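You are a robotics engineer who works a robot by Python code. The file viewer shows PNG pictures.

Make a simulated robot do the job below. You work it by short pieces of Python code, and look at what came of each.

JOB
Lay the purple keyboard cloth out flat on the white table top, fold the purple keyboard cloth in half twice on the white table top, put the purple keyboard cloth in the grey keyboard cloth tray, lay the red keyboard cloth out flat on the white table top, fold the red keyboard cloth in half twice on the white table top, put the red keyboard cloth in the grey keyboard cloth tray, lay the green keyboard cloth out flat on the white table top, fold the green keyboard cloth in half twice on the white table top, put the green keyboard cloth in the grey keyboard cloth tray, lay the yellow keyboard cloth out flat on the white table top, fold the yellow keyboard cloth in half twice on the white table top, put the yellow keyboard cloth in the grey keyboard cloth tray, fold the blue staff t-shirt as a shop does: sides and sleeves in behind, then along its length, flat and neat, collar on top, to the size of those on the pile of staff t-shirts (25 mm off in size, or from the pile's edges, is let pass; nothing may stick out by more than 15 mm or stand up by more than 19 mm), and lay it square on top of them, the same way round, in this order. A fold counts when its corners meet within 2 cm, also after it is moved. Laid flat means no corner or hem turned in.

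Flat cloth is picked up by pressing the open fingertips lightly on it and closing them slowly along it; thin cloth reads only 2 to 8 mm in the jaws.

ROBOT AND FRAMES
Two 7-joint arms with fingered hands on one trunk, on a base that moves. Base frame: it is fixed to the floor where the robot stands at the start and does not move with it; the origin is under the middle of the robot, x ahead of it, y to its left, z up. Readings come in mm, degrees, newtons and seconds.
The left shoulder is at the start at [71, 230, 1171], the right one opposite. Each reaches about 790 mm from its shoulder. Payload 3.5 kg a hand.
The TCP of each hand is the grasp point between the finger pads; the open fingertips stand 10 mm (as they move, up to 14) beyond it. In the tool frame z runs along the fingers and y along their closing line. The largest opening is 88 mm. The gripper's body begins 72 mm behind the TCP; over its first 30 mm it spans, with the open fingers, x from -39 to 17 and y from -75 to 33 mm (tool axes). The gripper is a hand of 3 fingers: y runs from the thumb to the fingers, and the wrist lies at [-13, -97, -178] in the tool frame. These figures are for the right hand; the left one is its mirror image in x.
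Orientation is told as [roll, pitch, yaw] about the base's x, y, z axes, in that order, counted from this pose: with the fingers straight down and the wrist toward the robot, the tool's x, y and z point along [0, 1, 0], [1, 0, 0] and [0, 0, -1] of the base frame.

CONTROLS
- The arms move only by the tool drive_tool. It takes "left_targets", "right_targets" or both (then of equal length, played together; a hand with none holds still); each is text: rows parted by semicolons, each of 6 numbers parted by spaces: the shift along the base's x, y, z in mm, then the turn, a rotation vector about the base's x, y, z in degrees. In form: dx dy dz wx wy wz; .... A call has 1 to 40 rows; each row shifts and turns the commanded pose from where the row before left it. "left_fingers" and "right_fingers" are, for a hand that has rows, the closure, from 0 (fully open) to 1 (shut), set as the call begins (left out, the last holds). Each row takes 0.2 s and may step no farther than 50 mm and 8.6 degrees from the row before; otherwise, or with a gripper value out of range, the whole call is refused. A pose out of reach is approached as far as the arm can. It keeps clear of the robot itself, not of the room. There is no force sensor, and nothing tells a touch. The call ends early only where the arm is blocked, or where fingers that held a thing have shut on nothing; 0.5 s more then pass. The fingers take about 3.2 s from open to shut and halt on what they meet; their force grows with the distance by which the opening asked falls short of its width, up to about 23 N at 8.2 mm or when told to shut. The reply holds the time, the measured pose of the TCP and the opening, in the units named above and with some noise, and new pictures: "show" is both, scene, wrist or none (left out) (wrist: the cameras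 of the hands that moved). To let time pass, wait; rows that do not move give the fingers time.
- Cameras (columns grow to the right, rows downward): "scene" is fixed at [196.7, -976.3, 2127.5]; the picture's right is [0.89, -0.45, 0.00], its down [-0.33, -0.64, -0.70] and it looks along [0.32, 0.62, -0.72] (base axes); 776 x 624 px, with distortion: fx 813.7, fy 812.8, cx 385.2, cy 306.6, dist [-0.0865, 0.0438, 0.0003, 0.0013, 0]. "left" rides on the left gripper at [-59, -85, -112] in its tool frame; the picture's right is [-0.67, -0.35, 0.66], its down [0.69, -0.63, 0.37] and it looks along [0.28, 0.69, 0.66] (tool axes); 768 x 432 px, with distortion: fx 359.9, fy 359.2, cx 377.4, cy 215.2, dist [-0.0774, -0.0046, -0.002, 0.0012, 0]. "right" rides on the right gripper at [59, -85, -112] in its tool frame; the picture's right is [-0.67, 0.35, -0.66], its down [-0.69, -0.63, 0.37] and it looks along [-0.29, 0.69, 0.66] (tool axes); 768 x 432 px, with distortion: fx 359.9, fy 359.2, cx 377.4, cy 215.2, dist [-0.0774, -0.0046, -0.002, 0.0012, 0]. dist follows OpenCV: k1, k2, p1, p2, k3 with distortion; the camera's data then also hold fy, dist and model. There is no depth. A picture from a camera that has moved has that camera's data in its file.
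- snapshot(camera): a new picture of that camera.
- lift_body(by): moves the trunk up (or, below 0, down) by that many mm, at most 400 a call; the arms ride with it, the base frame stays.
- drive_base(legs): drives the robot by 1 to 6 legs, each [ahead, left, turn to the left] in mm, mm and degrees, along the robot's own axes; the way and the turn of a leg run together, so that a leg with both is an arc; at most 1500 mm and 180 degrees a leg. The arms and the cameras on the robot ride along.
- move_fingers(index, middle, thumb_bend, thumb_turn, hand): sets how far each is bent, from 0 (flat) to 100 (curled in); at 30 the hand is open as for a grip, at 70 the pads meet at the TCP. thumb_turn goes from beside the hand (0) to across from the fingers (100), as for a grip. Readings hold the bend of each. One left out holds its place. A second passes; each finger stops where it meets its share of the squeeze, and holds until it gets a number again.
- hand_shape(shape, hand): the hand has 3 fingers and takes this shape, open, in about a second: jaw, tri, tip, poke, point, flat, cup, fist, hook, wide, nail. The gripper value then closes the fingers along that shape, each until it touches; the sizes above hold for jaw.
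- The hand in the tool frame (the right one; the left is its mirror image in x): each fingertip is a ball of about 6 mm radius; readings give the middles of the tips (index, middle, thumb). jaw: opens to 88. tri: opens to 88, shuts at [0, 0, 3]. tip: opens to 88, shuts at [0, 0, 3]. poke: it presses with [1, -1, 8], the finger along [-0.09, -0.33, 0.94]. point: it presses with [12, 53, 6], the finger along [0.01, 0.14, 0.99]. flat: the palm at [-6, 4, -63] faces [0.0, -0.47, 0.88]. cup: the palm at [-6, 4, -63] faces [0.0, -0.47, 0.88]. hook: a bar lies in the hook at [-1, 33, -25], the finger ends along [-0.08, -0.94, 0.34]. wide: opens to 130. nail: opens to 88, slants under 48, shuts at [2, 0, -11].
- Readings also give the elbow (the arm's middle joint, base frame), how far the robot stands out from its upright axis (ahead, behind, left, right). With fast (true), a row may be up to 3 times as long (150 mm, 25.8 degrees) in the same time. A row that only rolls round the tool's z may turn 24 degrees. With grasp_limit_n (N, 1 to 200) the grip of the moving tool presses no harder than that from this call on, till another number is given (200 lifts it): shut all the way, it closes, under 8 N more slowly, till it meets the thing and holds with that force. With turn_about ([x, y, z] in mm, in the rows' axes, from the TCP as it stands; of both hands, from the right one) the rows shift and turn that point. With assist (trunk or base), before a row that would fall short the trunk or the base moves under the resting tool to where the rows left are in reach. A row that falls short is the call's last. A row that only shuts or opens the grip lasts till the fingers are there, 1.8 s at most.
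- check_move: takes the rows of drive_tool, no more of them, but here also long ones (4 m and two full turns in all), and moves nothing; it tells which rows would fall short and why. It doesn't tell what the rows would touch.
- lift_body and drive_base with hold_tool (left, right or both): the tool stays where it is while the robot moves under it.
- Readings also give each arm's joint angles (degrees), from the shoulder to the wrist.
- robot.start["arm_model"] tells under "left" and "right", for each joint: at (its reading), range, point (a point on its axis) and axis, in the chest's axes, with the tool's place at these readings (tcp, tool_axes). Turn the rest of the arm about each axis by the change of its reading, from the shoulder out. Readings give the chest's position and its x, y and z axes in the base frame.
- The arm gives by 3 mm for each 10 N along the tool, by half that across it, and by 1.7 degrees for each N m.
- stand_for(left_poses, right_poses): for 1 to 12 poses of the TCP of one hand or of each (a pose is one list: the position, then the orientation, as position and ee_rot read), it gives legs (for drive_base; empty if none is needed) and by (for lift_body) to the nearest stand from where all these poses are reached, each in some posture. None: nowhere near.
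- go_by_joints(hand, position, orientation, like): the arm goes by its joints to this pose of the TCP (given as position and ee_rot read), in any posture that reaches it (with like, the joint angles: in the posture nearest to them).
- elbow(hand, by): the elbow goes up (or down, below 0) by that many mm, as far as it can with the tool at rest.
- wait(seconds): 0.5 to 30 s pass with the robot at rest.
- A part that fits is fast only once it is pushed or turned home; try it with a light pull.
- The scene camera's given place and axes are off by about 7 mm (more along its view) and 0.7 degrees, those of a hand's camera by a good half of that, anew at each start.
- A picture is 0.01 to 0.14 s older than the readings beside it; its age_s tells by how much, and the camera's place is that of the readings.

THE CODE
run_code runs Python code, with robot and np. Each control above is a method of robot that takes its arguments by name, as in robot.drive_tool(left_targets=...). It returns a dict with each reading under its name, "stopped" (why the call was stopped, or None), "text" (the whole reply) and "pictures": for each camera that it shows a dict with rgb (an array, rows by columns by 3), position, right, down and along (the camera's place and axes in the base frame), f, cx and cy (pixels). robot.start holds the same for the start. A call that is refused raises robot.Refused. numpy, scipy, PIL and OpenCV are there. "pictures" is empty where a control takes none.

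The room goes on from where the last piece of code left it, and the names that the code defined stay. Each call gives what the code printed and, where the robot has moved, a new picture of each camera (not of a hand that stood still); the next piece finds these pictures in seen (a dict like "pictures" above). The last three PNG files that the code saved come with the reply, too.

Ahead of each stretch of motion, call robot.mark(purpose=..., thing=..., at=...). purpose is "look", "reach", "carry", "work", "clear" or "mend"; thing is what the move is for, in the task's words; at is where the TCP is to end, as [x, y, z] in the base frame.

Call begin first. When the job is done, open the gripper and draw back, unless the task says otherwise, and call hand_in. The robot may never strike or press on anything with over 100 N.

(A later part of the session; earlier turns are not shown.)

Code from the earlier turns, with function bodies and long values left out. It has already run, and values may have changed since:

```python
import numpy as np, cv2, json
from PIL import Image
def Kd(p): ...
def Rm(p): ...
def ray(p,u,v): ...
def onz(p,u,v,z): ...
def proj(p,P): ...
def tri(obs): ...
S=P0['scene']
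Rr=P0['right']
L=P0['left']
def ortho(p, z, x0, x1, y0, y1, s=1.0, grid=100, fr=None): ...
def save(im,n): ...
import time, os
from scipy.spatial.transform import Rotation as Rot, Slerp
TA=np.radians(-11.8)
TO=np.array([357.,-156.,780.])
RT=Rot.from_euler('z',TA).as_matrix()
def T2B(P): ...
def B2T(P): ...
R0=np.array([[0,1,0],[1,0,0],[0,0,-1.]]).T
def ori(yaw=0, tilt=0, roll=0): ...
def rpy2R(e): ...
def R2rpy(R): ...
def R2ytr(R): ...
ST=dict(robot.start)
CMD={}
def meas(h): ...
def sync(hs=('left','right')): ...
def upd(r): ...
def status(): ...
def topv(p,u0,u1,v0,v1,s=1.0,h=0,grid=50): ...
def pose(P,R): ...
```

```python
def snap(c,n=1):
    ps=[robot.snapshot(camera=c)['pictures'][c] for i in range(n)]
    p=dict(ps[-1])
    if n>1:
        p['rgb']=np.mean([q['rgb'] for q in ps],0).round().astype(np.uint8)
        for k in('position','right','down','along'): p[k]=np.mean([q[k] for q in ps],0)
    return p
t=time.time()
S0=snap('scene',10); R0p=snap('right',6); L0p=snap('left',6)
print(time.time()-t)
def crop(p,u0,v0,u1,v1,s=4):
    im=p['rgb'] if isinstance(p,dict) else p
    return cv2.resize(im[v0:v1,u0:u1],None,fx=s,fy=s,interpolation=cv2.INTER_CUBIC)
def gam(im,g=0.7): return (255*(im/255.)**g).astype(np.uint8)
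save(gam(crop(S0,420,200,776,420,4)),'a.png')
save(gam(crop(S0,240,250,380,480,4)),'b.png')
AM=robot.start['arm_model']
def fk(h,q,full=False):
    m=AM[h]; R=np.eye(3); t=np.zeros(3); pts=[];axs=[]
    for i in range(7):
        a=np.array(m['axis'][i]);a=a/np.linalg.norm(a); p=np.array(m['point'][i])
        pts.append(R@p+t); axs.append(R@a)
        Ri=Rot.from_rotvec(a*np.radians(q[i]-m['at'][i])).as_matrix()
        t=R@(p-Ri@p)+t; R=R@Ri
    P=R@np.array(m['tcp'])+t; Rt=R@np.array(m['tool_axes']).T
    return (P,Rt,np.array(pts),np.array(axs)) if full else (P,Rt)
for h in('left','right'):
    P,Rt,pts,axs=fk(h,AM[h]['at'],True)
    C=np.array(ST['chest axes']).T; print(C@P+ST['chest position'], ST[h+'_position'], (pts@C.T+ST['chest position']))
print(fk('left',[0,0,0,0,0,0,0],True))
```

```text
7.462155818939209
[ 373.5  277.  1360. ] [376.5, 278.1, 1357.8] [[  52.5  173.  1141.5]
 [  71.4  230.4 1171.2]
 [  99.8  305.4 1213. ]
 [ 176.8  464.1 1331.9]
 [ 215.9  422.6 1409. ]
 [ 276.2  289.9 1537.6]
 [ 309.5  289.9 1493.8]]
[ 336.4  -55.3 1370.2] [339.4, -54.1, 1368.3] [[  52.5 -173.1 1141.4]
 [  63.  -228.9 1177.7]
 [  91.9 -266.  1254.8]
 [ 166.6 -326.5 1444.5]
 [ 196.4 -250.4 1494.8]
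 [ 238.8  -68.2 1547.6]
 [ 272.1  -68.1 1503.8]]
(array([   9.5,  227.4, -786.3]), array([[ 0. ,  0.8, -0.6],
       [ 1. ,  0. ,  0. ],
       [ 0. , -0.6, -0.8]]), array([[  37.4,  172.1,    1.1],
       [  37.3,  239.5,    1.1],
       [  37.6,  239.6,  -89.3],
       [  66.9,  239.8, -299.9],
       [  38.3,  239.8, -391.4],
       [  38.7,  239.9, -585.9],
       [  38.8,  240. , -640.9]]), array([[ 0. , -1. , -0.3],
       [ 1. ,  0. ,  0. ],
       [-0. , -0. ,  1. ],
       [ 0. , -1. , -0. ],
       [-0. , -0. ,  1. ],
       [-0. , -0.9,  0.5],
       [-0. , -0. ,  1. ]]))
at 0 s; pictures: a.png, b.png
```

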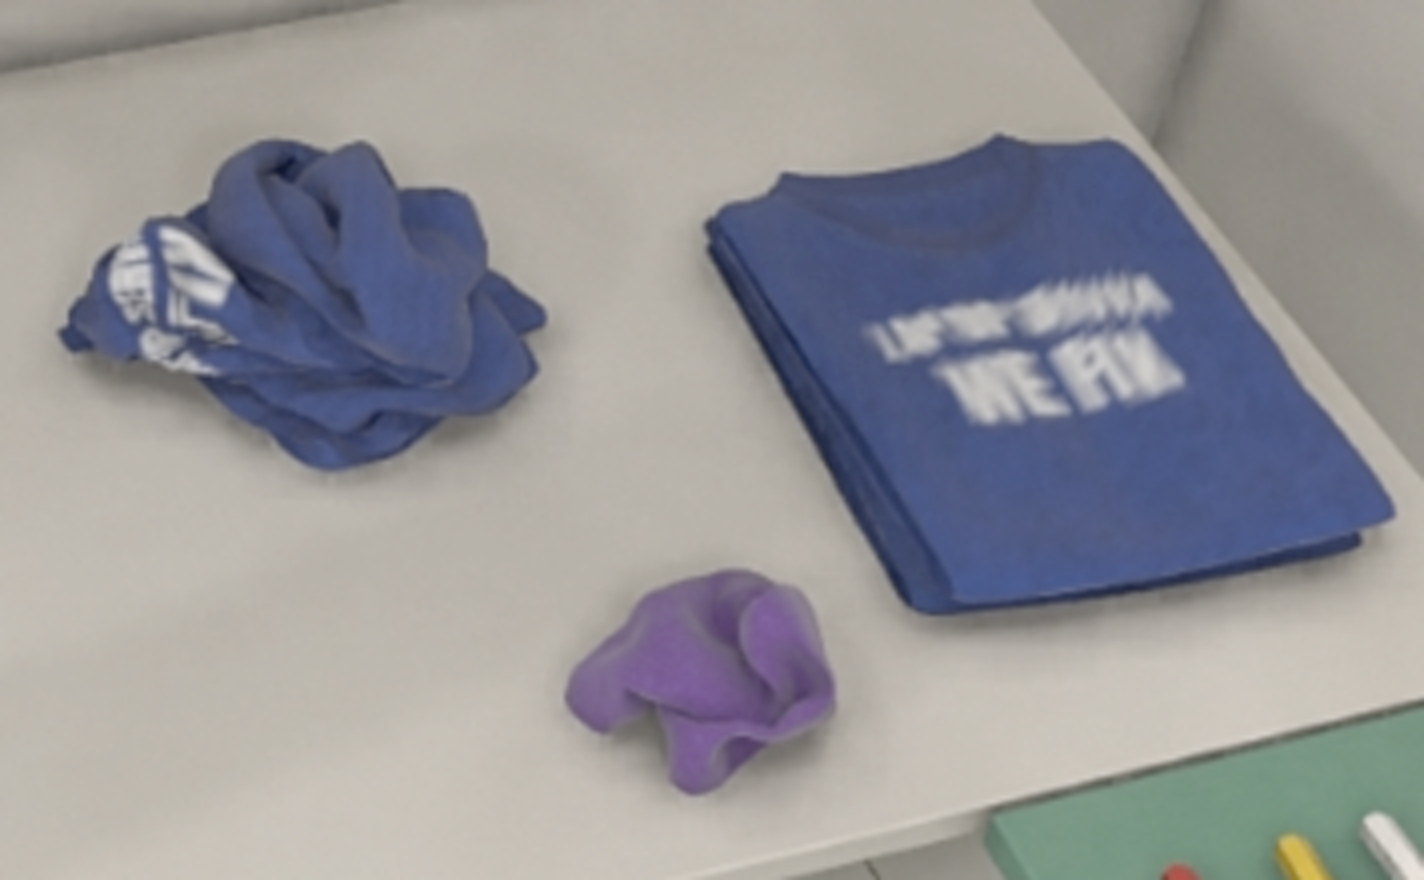

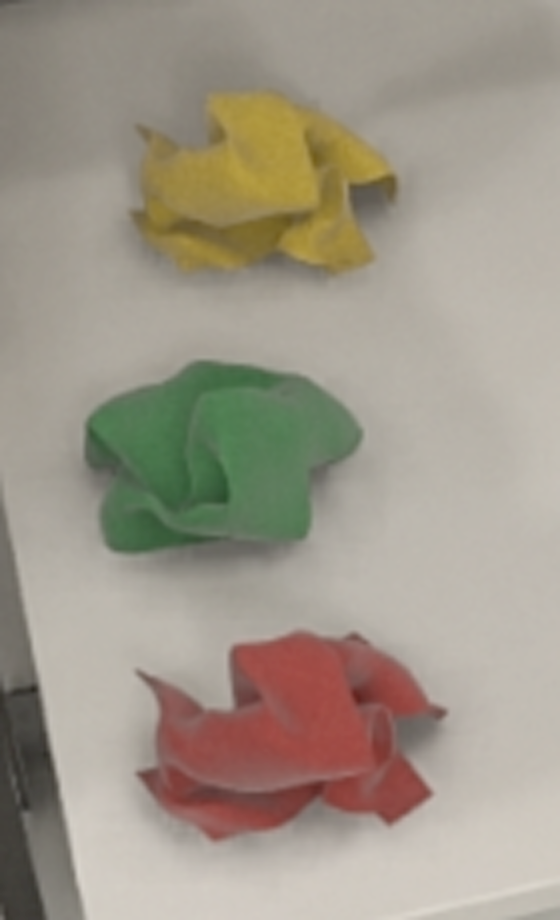

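```python
from scipy.interpolate import PchipInterpolator
def mkrows(W,v=200,w=38,smooth=True,ease=True,hold=0,pre=0):
    # W: {hand:[(P_base,R),...]} equal lengths
    hs=list(W); n=len(W[hs[0]])
    Ps={h:np.array([CMD[h][0]]+[np.asarray(a[0],float) for a in W[h]]) for h in hs}
    Rs={h:Rot.from_matrix(np.array([CMD[h][1]]+[a[1] for a in W[h]])) for h in hs}
    vs=np.broadcast_to(v,(n,))
    d=np.zeros(n)
    for h in hs:
        d=np.maximum(d,np.linalg.norm(np.diff(Ps[h],axis=0),axis=1)/vs)
        d=np.maximum(d,np.degrees((Rs[h][1:]*Rs[h][:-1].inv()).magnitude())/w)
    d=np.maximum(d,1e-3); s=np.r_[0,np.cumsum(d)]; T=s[-1]
    N=max(1,int(np.ceil(T/0.2+(1 if ease and T>0.3 else 0))))
    while True:
        wts=np.ones(N)
        if ease and N>=3: wts[0]=wts[-1]=0.5
        ss=np.r_[0,np.cumsum(wts)/wts.sum()*T]; ss[-1]=T
        out={};ok=True;mx=0
        for h in hs:
            P=PchipInterpolator(s,Ps[h])(ss) if smooth and n>1 else np.stack([np.interp(ss,s,Ps[h][:,k]) for k in range(3)],1)
            Rr_=Slerp(s,Rs[h])(np.clip(ss,0,T))
            dP=np.diff(P,axis=0); dR=np.degrees((Rr_[1:]*Rr_[:-1].inv()).as_rotvec())
            lim=(49.5,8.5) if np.max(vs)<=250 and w<=43 else (148,25.5)
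            if np.linalg.norm(dP,axis=1).max()>lim[0] or np.linalg.norm(dR,axis=1).max()>lim[1]: ok=False
            out[h]=np.vstack([np.zeros((pre,6)),np.hstack([dP,dR]),np.zeros((hold,6))])
        if ok: return out
        N+=1
def r2t(a): return '; '.join(' '.join('%.3f'%x for x in r) for r in a)
def play(rows,lf=None,rf=None,check=False,**kw):
    hs=list(rows); N=len(rows[hs[0]])
    if check:
        r=robot.check_move(**{h+'_targets':r2t(rows[h][:40]) for h in hs}); print('\n'.join(l for l in r['text'].split('\n') if 'fingertips' not in l)); return r
    for i in range(0,N,40):
        a={h+'_targets':r2t(rows[h][i:i+40]) for h in hs}
        if i==0:
            if lf is not None: a['left_fingers']=lf
            if rf is not None: a['right_fingers']=rf
        if any(np.linalg.norm(rows[h][:,:3],axis=1).max()>50 or np.linalg.norm(rows[h][:,3:],axis=1).max()>8.6 for h in hs): a['fast']=True
        r=upd(robot.drive_tool(**a,**kw))
        for h in hs:
            p,R=CMD[h]
            for row in rows[h][i:i+40]:
                p=p+row[:3]; R=Rot.from_rotvec(np.radians(row[3:])).as_matrix()@R
            CMD[h]=(p,R)
        bad=r['stopped'] is not None or any(np.linalg.norm(meas(h)[0]-CMD[h][0])>15 for h in hs)
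        if bad:
            print('!!',r['stopped'],[l for l in r['text'].split('\n') if not any(l.startswith(k) for k in('left_','right_','chest','time','robot x','stands','trunk'))]); sync(hs); raise RuntimeError('move fell short')
    return r
def wp(u,v,h,yaw=0,tilt=0,roll=0): return (T2B([u,v,h]),ori(yaw,tilt,roll))
def go(L=None,R=None,lf=None,rf=None,check=False,v=200,w=38,smooth=True,ease=True,hold=0,pre=0,**kw):
    W={}
    if L is not None: W['left']=L if isinstance(L,list) else [L]
    if R is not None: W['right']=R if isinstance(R,list) else [R]
    return play(mkrows(W,v,w,smooth,ease,hold,pre),lf,rf,check,**kw)
def mark(purpose,thing,at):
    at=at[0] if isinstance(at,tuple) else T2B(at)
    robot.mark(purpose=purpose,thing=thing,at=[float(x) for x in at])
Lw=(np.array([340,150,1210.]),rpy2R([0,10,-55])); Rw=(np.array([330,-260,1200.]),rpy2R([0,10,0]))
r=go(L=Lw,R=Rw,check=True)
print(r['text'])
```

```text
every row is in reach
every row is in reach
left fingertips at the last pose, as now bent (base frame): [[362.0, 107.0, 1201.0], [374.0, 114.0, 1200.0], [310.0, 190.0, 1219.0]]
right fingertips at the last pose, as now bent (base frame): [[376.0, -256.0, 1191.0], [377.0, -270.0, 1190.0], [279.0, -261.0, 1209.0]]
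at 0 s; pictures: scene
```

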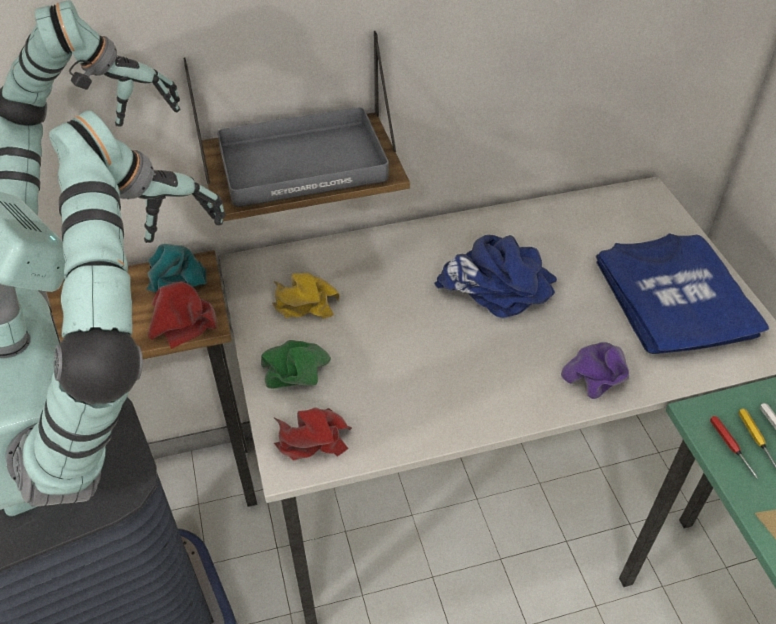

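```python
mark('look','way to the front of the white table',Lw)
go(L=Lw,R=Rw); status()
```

```text
left T [-80.4 294.7 431.5] ytr [-133.    -9.9    0.1] open 87.7 err [-1.1 -1.4  1.5] elbow [-241.1  576.9  500. ] q [ 107.   79.  -47.  122.  154. -106.   56.]
right T [  -6.7 -109.3  421.9] ytr [-78.1 -10.    0.2] open 87.7 err [-1.5 -2.   1.9] elbow [-162.  -388.3  514. ] q [ 140.  103.  -85.  131.  150. -114.   96.]
t 3.0 base [-379.    79.2] -78.2 chest [-366.1   82.6  365.7] bow 8.3 [-223.0, 232.0] stopped None
at 3 s; pictures: scene, right, left
```

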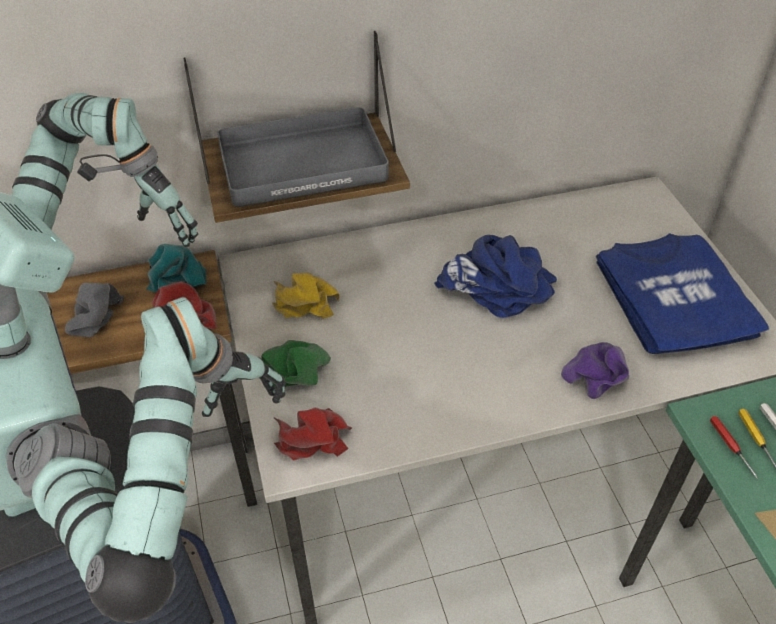

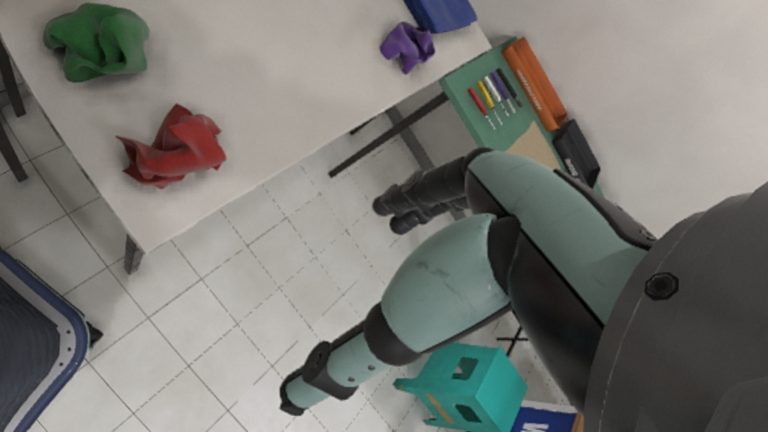

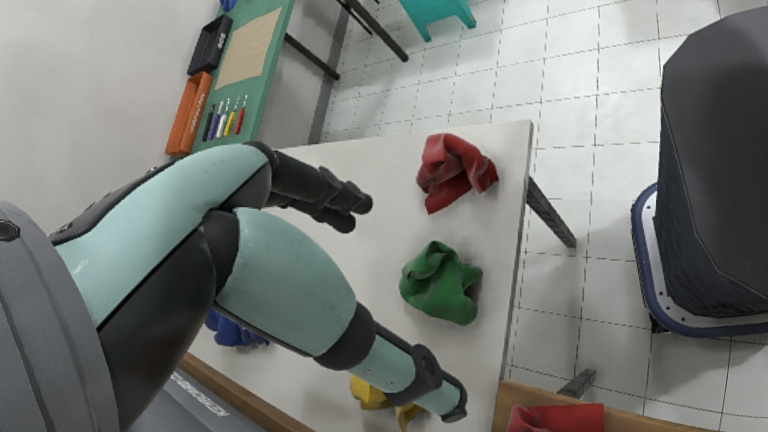

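```python
V1=dict(seen)
def twist_to(x,y,hd,frm=None):
    b=frm if frm is not None else ST['robot x, y, heading']; a=np.radians(b[2])
    d=np.array([[np.cos(a),np.sin(a)],[-np.sin(a),np.cos(a)]])@np.array([x-b[0],y-b[1]])
    th=np.radians(hd-b[2])
    if abs(th)<1e-3: return [float(d[0]),float(d[1]),0.]
    V=np.array([[np.sin(th),-(1-np.cos(th))],[1-np.cos(th),np.sin(th)]])/th
    t=np.linalg.solve(V,d); return [float(t[0]),float(t[1]),float(np.degrees(th))]
mark('reach','purple keyboard cloth',(690,80,420))
leg=twist_to(200,-520,45); print(leg)
r=upd(robot.drive_base(legs=[leg])); sync(); status(); print(ST['robot x, y, heading'],ST['stands out'])
```

```text
Traceback (most recent call last):
  File "code9", line 10, in <module>
    mark('reach','purple keyboard cloth',(690,80,420))
    ~~~~^^^^^^^^^^^^^^^^^^^^^^^^^^^^^^^^^^^^^^^^^^^^^^
  File "code7", line 58, in mark
    robot.mark(purpose=purpose,thing=thing,at=[float(x) for x in at])
                                                                 ^^
TypeError: 'int' object is not iterable
at 3 s; pictures: none, as the robot has not moved
```

```python
def mark(purpose,thing,at):
    at=at[0] if len(at)==2 else T2B(at)
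    robot.mark(purpose=purpose,thing=thing,at=[float(x) for x in at])
mark('reach','purple keyboard cloth',(690,80,420))
leg=twist_to(200,-520,45); print(leg)
r=upd(robot.drive_base(legs=[leg])); sync(); status(); print(ST['robot x, y, heading'],ST['stands out'])
```

```text
[-16.28466439566452, -569.7187323746695, 45.0]
left T [-18.3 -26.6 431.3] ytr [-88.9  -9.9   0.1] open 87.7 err [0. 0. 0.] elbow [-328.9   63.1  500. ] q [ 107.   79.  -47.  122.  154. -106.   56.]
right T [ 315.7 -265.1  422. ] ytr [-34.   -9.9   0.1] open 87.7 err [0. 0. 0.] elbow [ 400.1 -575.3  514. ] q [ 140.  103.  -85.  131.  150. -113.   96.]
t 6.5 base [ -83.9 -390.4] -34.1 chest [ -75.8 -377.9  365.7] bow 8.3 [-223.0, 232.0] stopped None
[195.0, -521.0, 44.1] [400.0, 240.0, 530.0, 570.0]
at 6 s; pictures: scene, right, left
```

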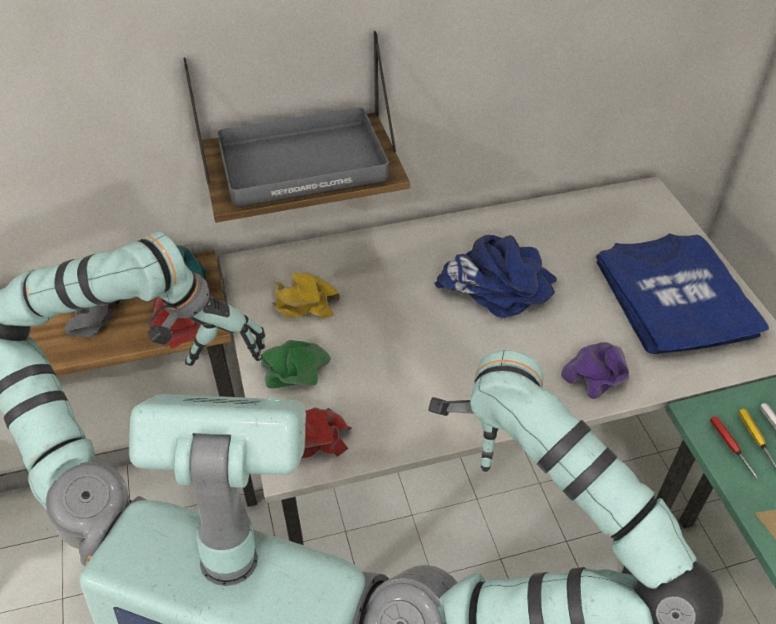

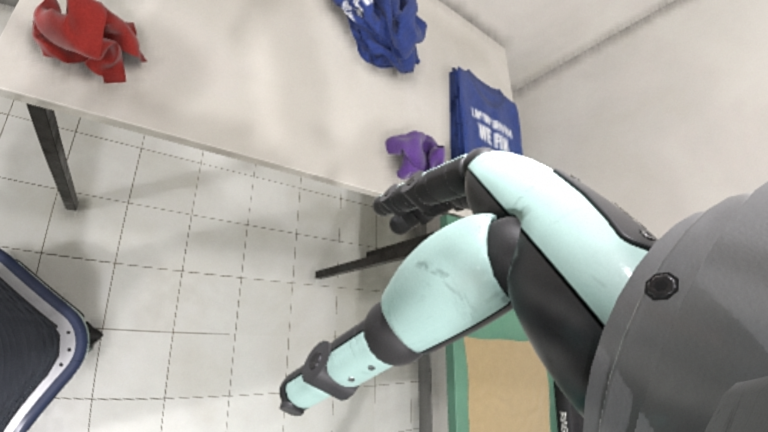

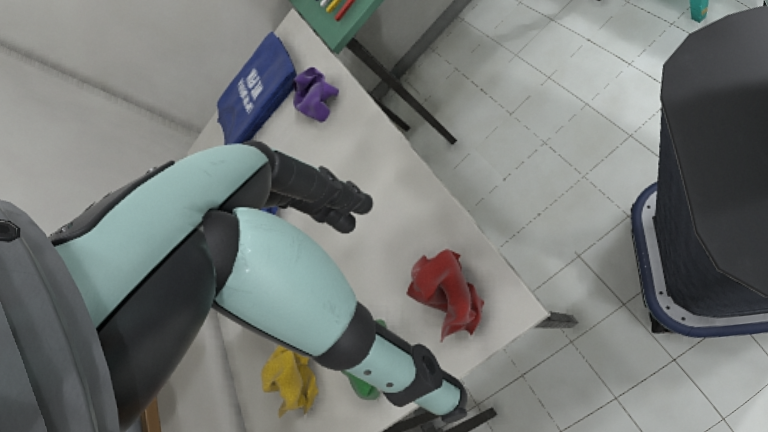

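```python
V2=dict(seen)
g=T2B([440,-265,0]); leg=twist_to(g[0],g[1],78.2); print(leg)
r=upd(robot.drive_base(legs=[leg])); sync(); status(); print(ST['robot x, y, heading'],ST['stands out'])
```

```text
[277.60295760986173, -471.0572086107138, 34.1]
left T [278.8  84.  432.1] ytr [-54.1  -9.8   0.2] open 87.7 err [0. 0. 0.] elbow [-28.1 -17.1 500. ] q [ 107.   80.  -47.  122.  154. -106.   56.]
right T [689.4  78.7 422.6] ytr [ 0.8 -9.8  0.1] open 87.7 err [0. 0. 0.] elbow [ 935.6 -126.3  514. ] q [ 140.  103.  -85.  131.  150. -113.   96.]
t 9.8 base [ 433.4 -249. ] 0.7 chest [ 432.  -236.9  365.8] bow 8.2 [-223.0, 232.0] stopped None
[730.3, -488.4, 78.9] [400.0, 260.0, 530.0, 570.0]
at 10 s; pictures: scene, right, left
```

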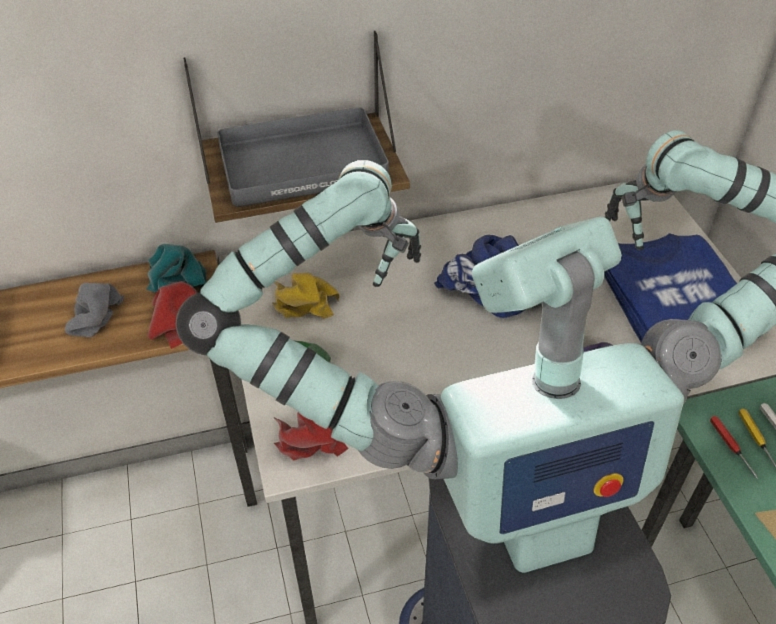

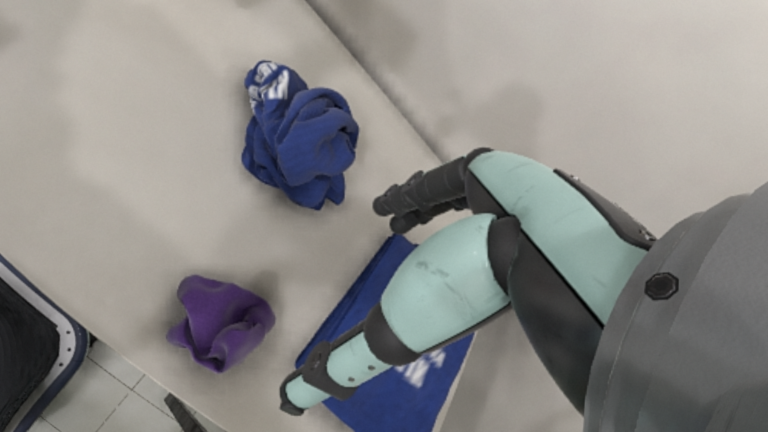

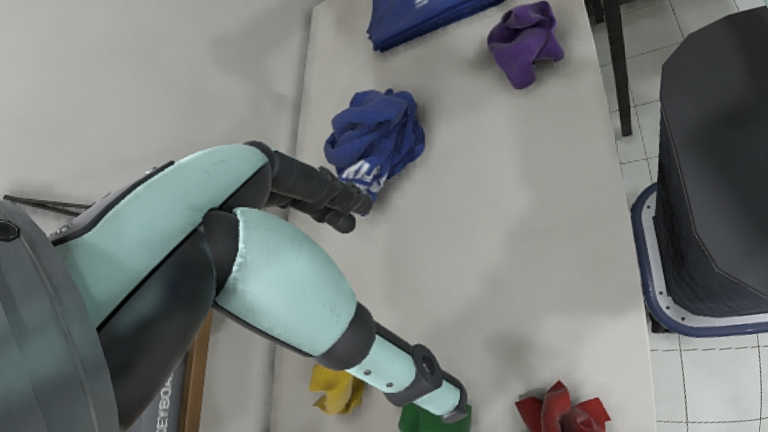

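```python
V3={c:snap(c,4) for c in('scene','left','right')}
save(np.vstack([topv(V3['left'],-50,1250,-50,720,0.9,grid=100),topv(V3['right'],-50,1250,-50,720,0.9,grid=100)]),'a.png')
save(np.hstack([gam(crop(V3['right'],150,255,290,395,6)),gam(crop(V3['left'],460,0,600,140,6))]),'b.png')
```

```text
at 10 s; pictures: a.png, b.png
```

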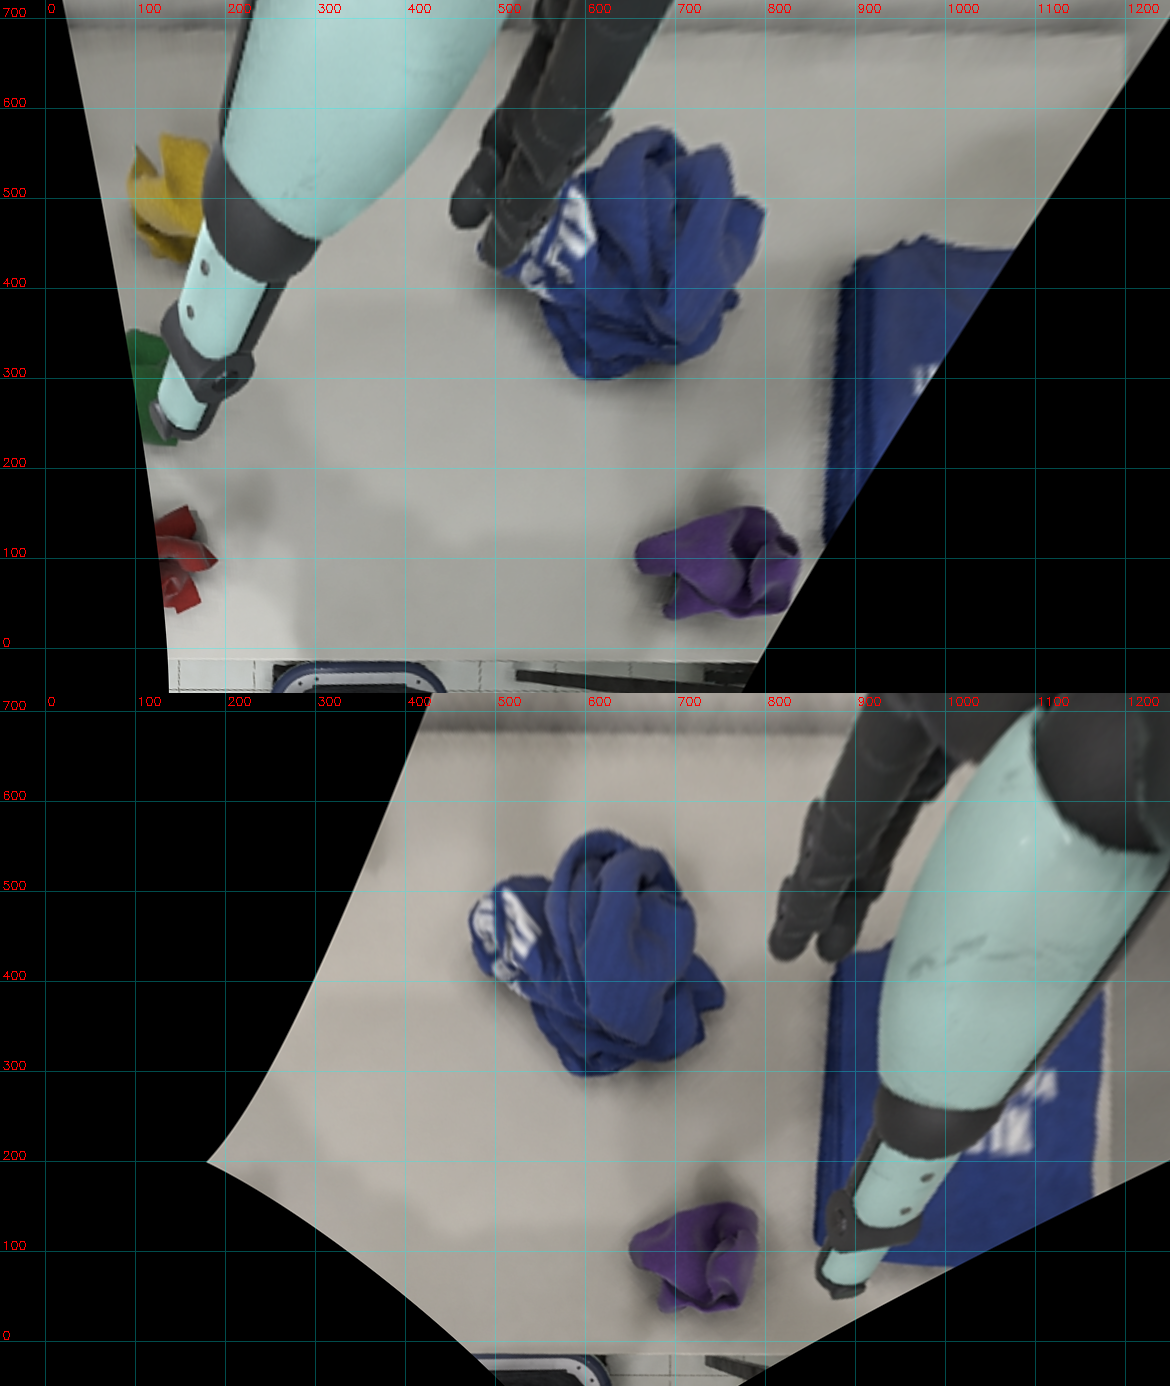

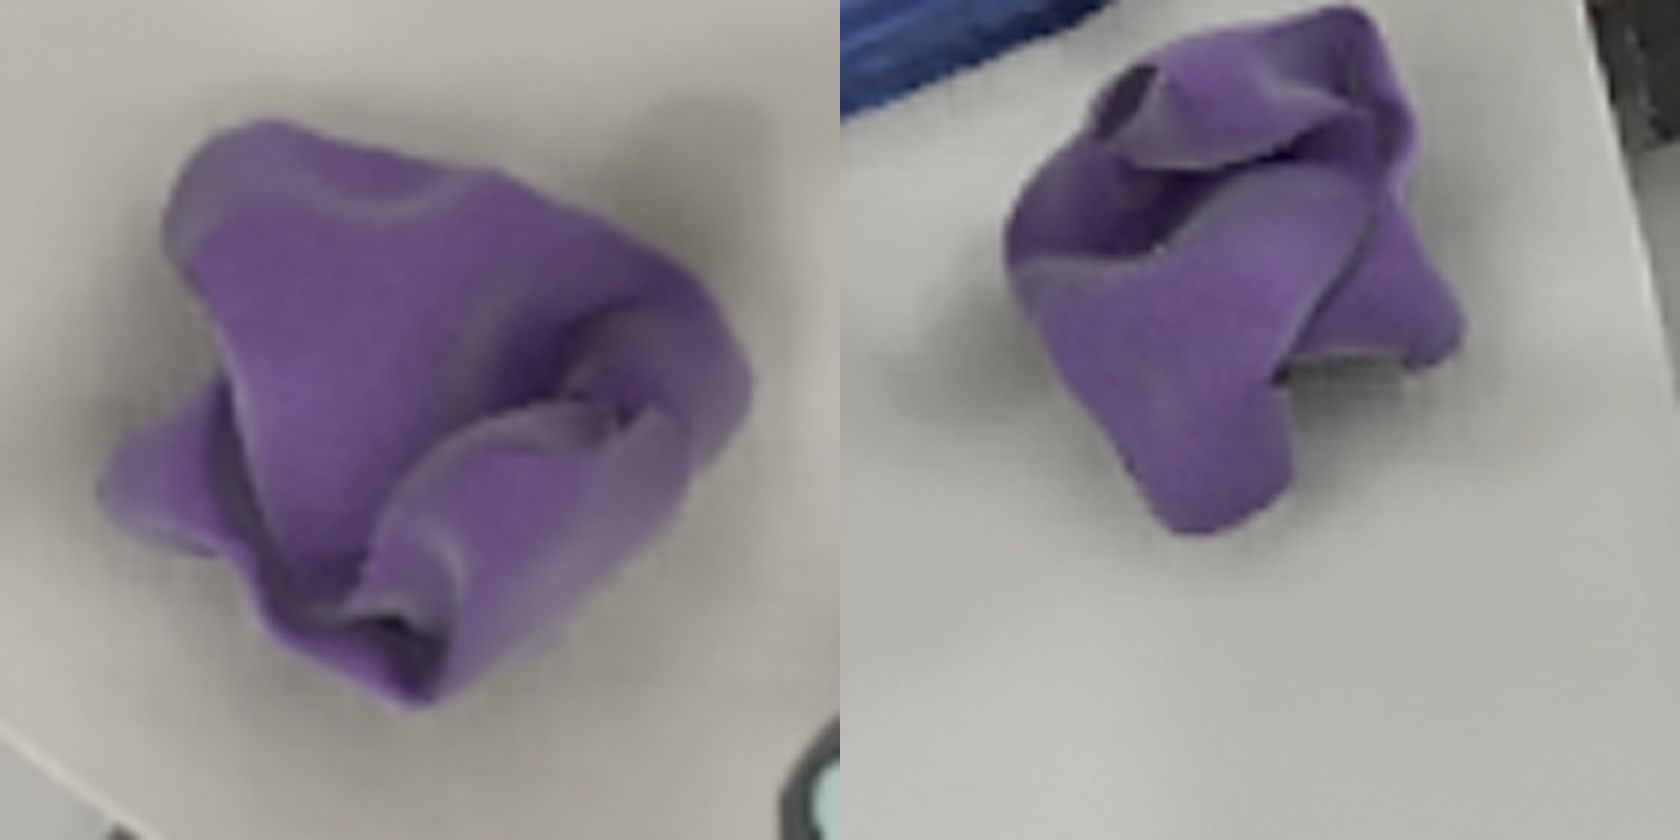

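```python
def triT(obs):
    X,e=tri(obs); return B2T(X),e
def rc(x,y): return (V3['right'],150+(x+.5)/6-.5,255+(y+.5)/6-.5)
def lc(x,y): return (V3['left'],460+(x-840+.5)/6-.5,(y+.5)/6-.5)
for a,b in [((230,135),(1195,530)),((100,490),(1460,330)),((655,410),(1157,66)),((420,705),(1350,10)),((750,380),(1010,235)),((240,390),(1290,355)),((420,460),(1210,170)),((620,430),(1100,140)),((350,610),(1350,110))]:
    print(a,triT([rc(*a),lc(*b)]))
# IK model
def ik(h,P,R,q0,chest=None,it=60,mid=0.0):
    cp,C=chest if chest is not None else (np.array(ST['chest position']),np.array(ST['chest axes']).T)
    Pc=C.T@(P-cp); Rc=C.T@R; q=np.array(q0,float); rg=np.array(AM[h]['range'])
    for i in range(it):
        p,Rt,pts,axs=fk(h,q,True)
        e=np.r_[(Pc-p),200*Rot.from_matrix(Rc@Rt.T).as_rotvec()]
        if np.linalg.norm(e)<0.5: break
        J=np.vstack([np.cross(axs,p-pts).T,200*axs.T])
        dq=J.T@np.linalg.solve(J@J.T+300*np.eye(6),e)
        dq=np.degrees(dq); dq*=min(1,15/np.abs(dq).max())
        q=np.clip(q+dq,rg[:,0]+2,rg[:,1]-2)
    return q,np.linalg.norm(e)
for w_ in [wp(745,90,50,20),wp(745,90,50,60),wp(560,200,10,30),wp(560,300,10,30),wp(560,400,10,30),wp(560,350,10,0),wp(560,450,10,0,20),wp(500,200,330,30,20)]:
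    print(B2T(w_[0]),R2ytr(w_[1]),ik('right',*w_,ST['right_joint angles']))
```

```text
(230, 135) (array([650.9, 108.7,  10.1]), [0.4, 0.4])
(100, 490) (array([681.9,  33.2,  16.3]), [1.0, 1.0])
(655, 410) (array([749.8,  96.9,  82.5]), [9.6, 9.6])
(420, 705) (array([752.3,  37.2,  69.4]), [1.5, 1.5])
(750, 380) (array([785.4, 148.5,   3.8]), [5.4, 5.4])
(240, 390) (array([689.4,  70.9,  20.9]), [4.3, 4.3])
(420, 460) (array([721.5,  76.7,  65.7]), [4.1, 4.1])
(620, 430) (array([752.7, 106.5,  60. ]), [3.2, 3.2])
(350, 610) (array([731.8,  43.8,  56.3]), [1.1, 1.1])
[745.  90.  50.] [20. -0.  0.] (array([  92.6,   99.7, -133.1,  138.2,    9.1,  -34.8,  101.6]), np.float64(0.07969306067443764))
[745.  90.  50.] [60. -0.  0.] (array([  90. ,  100.1, -125.6,  125.7,  126. ,  -13. ,  -55.5]), np.float64(0.2805189391814682))
[560. 200.  10.] [30. -0.  0.] (array([  78.7,   59.2, -101.2,  117.5,   37.9,  -50.4,   93.7]), np.float64(0.20446234419091916))
[560. 300.  10.] [30. -0.  0.] (array([ 81.9,  52. , -99.1,  94.3,  54.3, -36.2,  70.2]), np.float64(0.18427518561255482))
[560. 400.  10.] [30. -0.  0.] (array([ 82.9,  39. , -97.2,  61.7,  91.4, -29. ,  27.1]), np.float64(0.1430929080888482))
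[560. 350.  10.] [ 0. -0.  0.] (array([ 84.7,  42.3, -99.6,  83.4,  58.7, -56.1, 102.9]), np.float64(0.12060168796979642))
[560. 450.  10.] [ 0. 20. -0.] (array([ 79.1,  32.3, -96.4,  61.2,  28.8, -45.6, 112.3]), np.float64(0.17614312553990302))
[500. 200. 330.] [30. 20. -0.] (array([113.7,  74.2, -84.5, 136.2,  72.6, -63.3,  95.2]), np.float64(0.49382562348699016))
at 10 s; pictures: none, as the robot has not moved
```

```python
def grip(lf=None,rf=None,n=1,**kw):
    rows={}
    if lf is not None: rows['left']=np.zeros((n,6))
    if rf is not None: rows['right']=np.zeros((n,6))
    return play(rows,lf,rf,**kw)
mark('reach','purple keyboard cloth',(748,68,55))
Lp=[wp(265,95,340,-50,0),wp(260,100,260,-50,5)]; Rp=[wp(735,68,260,30,0),wp(748,68,130,45,0)]
go(L=Lp,R=Rp,check=True)
go(L=Lp,R=Rp,rf=0.35); status()
```

```text
every row is in reach
left T [261.9 102.2 259.2] ytr [-50.3   4.7  -0.2] open 87.7 err [ 1.9  2.2 -0.8] elbow [-50.4 -42.2 262. ] q [  40.   61.   -4.  144.  115. -105.   54.]
right T [749.9  70.6 129.2] ytr [44.9 -0.2  0.2] open 57.8 err [ 1.9  2.6 -0.8] elbow [ 925.  -236.9  199. ] q [-11.  54.  24. 138. 107. -95.  13.]
t 14.0 base [ 433.5 -249. ] 0.7 chest [ 433.9 -235.9  366.1] bow 8.3 [-223.0, 232.0] stopped None
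at 14 s; pictures: scene, right, left
```

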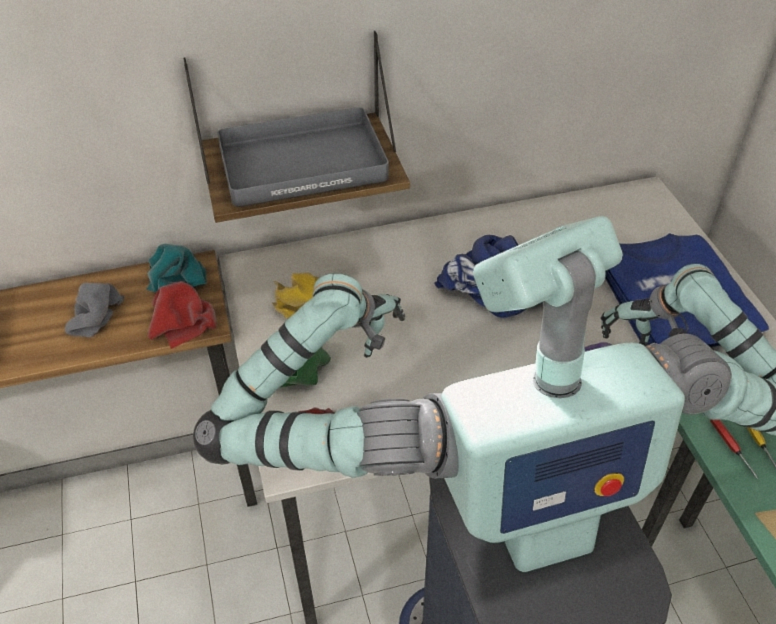

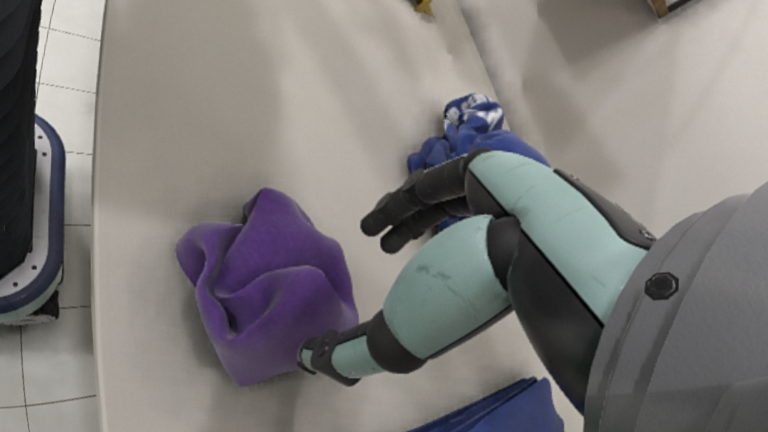

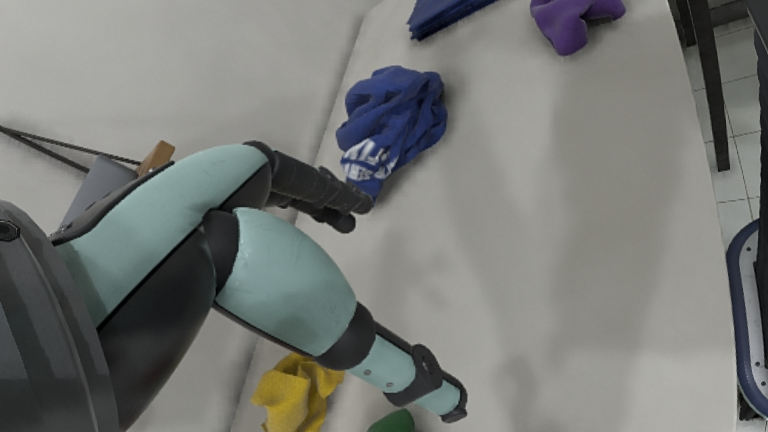

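```python
V4=dict(seen)
def dots(p,pts,box=None,s=3,g=0.7):
    if box is None: box=(0,0,p['rgb'].shape[1],p['rgb'].shape[0])
    im=gam(crop(p,*box,s),g).copy()
    for i,P in enumerate(pts):
        u,v=proj(p,T2B(P))[0]; c=(int((u-box[0]+.5)*s),int((v-box[1]+.5)*s))
        cv2.circle(im,c,4,(0,255,0),1); cv2.putText(im,str(i),(c[0]+5,c[1]-5),0,0.5,(0,255,0),1)
    st=20 if s>=3 else 50
    for u in range(-(-box[0]//st)*st,box[2],st):
        x=int((u-box[0]+.5)*s); cv2.line(im,(x,0),(x,8),(255,0,0),1); cv2.putText(im,str(u),(x+1,18),0,0.38,(255,0,0),1)
    for v in range(-(-box[1]//st)*st,box[3],st):
        y=int((v-box[1]+.5)*s); cv2.line(im,(0,y),(8,y),(255,0,0),1); cv2.putText(im,str(v),(10,y+4),0,0.38,(255,0,0),1)
    return im
pts=[(748,68,55),(748,68,70),(752,37,69),(750,97,82),(732,44,56),(651,109,10),(682,33,16)]
save(np.hstack([dots(V4['right'],pts,(160,180,380,400),4),dots(V3['right'],pts,(160,265,270,375),8)]),'a.png')
```

```text
at 14 s; pictures: a.png
```

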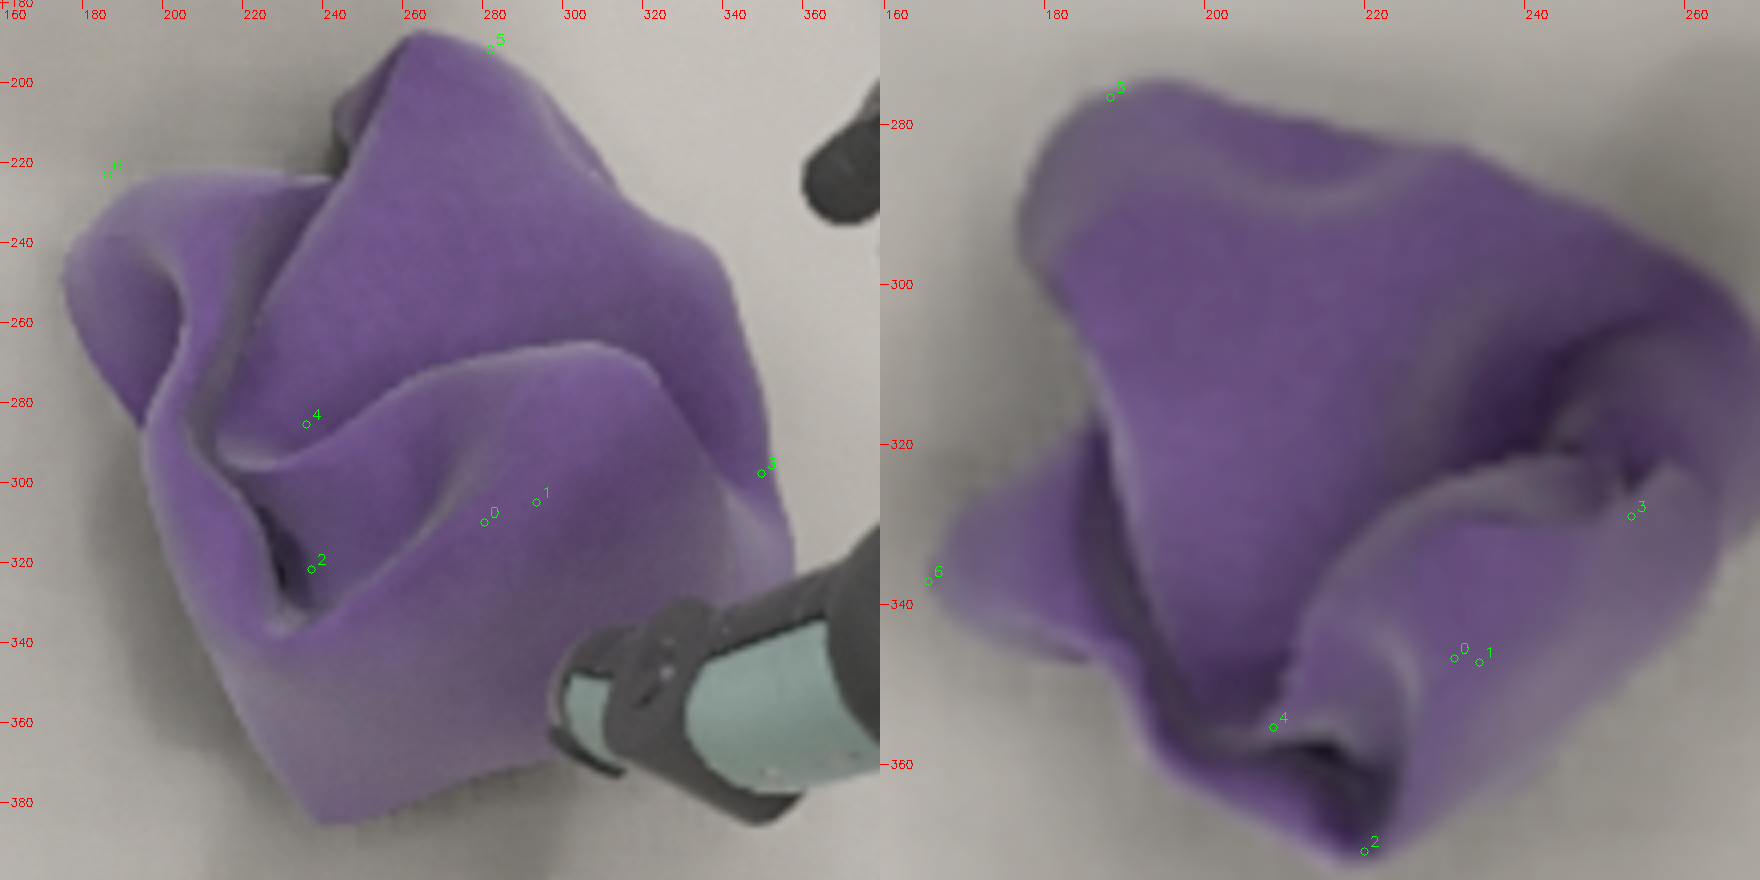

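```python
go(R=wp(745,70,45,45),v=120)
grip(rf=1,n=1); print(ST['right_opening'],ST['time'])
grip(rf=1,n=2); print(ST['right_opening'],ST['time'])
mark('work','purple keyboard cloth',(520,190,260))
go(R=[wp(735,80,170,45),wp(520,190,260,45)]); status()
```

```text
0.0 18.6
0.0 19.2
left T [261.6 102.  259.2] ytr [-50.3   4.7  -0.2] open 87.7 err [ 1.6  2.  -0.8] elbow [-50.4 -42.2 262. ] q [  40.   61.   -3.  144.  115. -105.   54.]
right T [521.9 191.6 259.6] ytr [45.  -0.1  0. ] open 0.0 err [ 1.9  1.6 -0.4] elbow [849.5  61.  317. ] q [  68.   54.  -35.  126.  103. -102.   64.]
t 22.2 base [ 433.5 -249. ] 0.7 chest [ 433.5 -234.9  366.5] bow 8.3 [-223.0, 232.0] stopped None
at 22 s; pictures: scene, right
```

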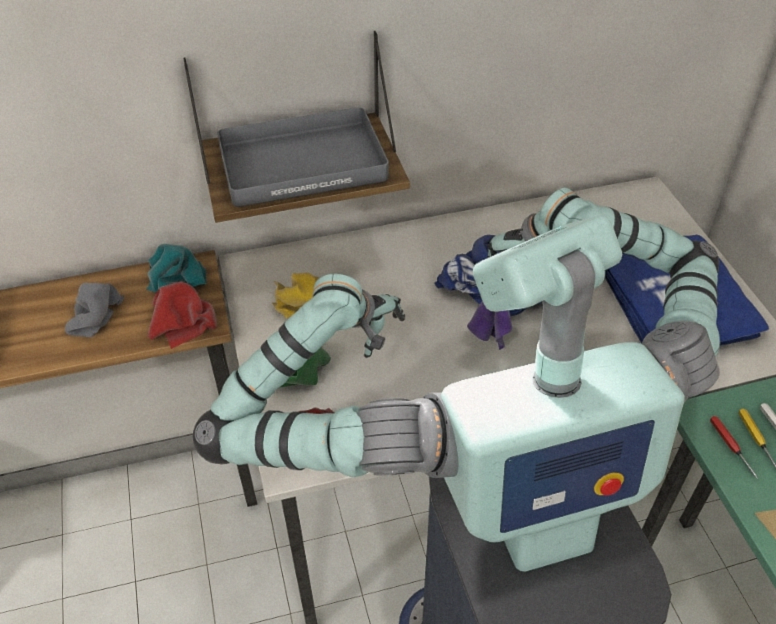

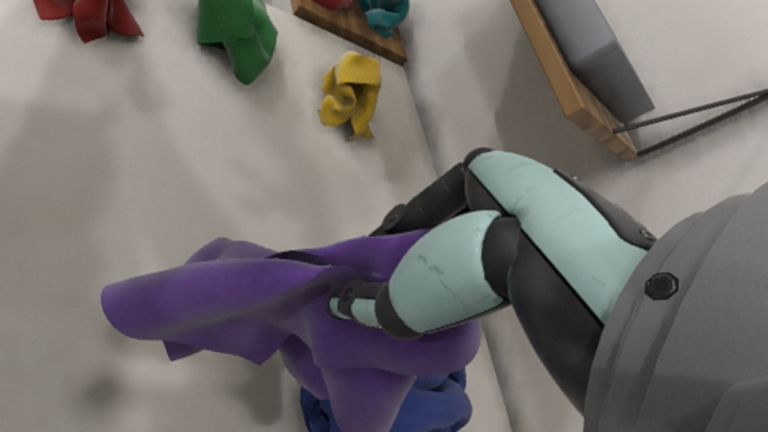

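```python
def look(n=2,cams=('scene','left','right')):
    global V
    V={c:snap(c,n) for c in cams}; return V
def virt(p,target,size=700,f=900,up=(0,0,1),g=0.7):
    # upright virtual view from the camera's own place toward a table-frame point
    o=np.array(p['position']); a=T2B(target)-o; a/=np.linalg.norm(a)
    r=np.cross(a,RT@np.array(up,float)); r/=np.linalg.norm(r); d=np.cross(a,r)
    W,H=(size,size) if np.isscalar(size) else size
    X,Y=np.meshgrid((np.arange(W)-W/2)/f,(np.arange(H)-H/2)/f)
    P=o+a+X.ravel()[:,None]*r+Y.ravel()[:,None]*d
    uv=proj(p,P).astype(np.float32)
    im=cv2.remap(np.ascontiguousarray(p['rgb']),uv[:,0].reshape(X.shape),uv[:,1].reshape(X.shape),cv2.INTER_CUBIC)
    return dict(rgb=im,position=o,right=r,down=d,along=a,f=f,fy=f,cx=W/2,cy=H/2,dist=np.zeros(5))
def ticks(q,g=0.7,st=50):
    im=gam(q['rgb'],g).copy(); H,W=im.shape[:2]
    for x in range(0,W,st):
        cv2.line(im,(x,0),(x,6),(255,0,0),1)
        if x%100==0: cv2.putText(im,str(x),(x+1,17),0,0.4,(255,0,0),1)
    for y in range(0,H,st):
        cv2.line(im,(0,y),(6,y),(255,0,0),1)
        if y%100==0: cv2.putText(im,str(y),(8,y+4),0,0.4,(255,0,0),1)
    return im
def views(target,span=400,size=600,cams=('left','right','scene'),name='a.png',g=0.7,src=None):
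    global Q,QS
    src=src or V; Q={}; QS=size; ims=[]
    for c in cams:
        d=np.linalg.norm(T2B(target)-src[c]['position']); Q[c]=virt(src[c],target,size,size*d/span); ims.append(ticks(Q[c],g))
    save(np.hstack(ims),name)
look(); views((520,190,170),400)
```

```text
at 26 s; pictures: a.png
```

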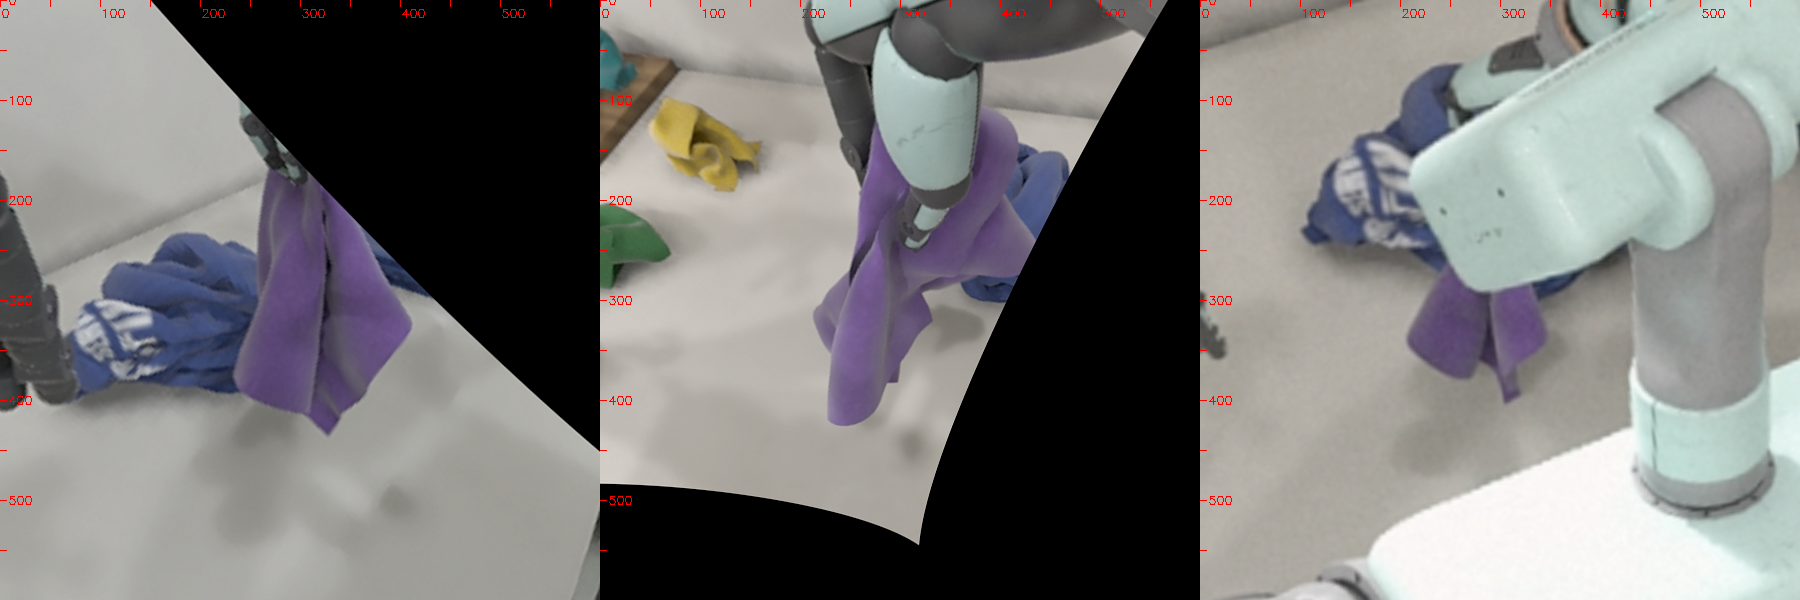

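```python
def tq(l=None,r=None,s=None):
    obs=[(Q[c],*a) for c,a in(('left',l),('right',r),('scene',s)) if a is not None]
    return triT(obs)
views((520,170,130),260)
print(tq(l=(329,434),s=(305,403)) if False else '')
```

```text
at 26 s; pictures: a.png
```

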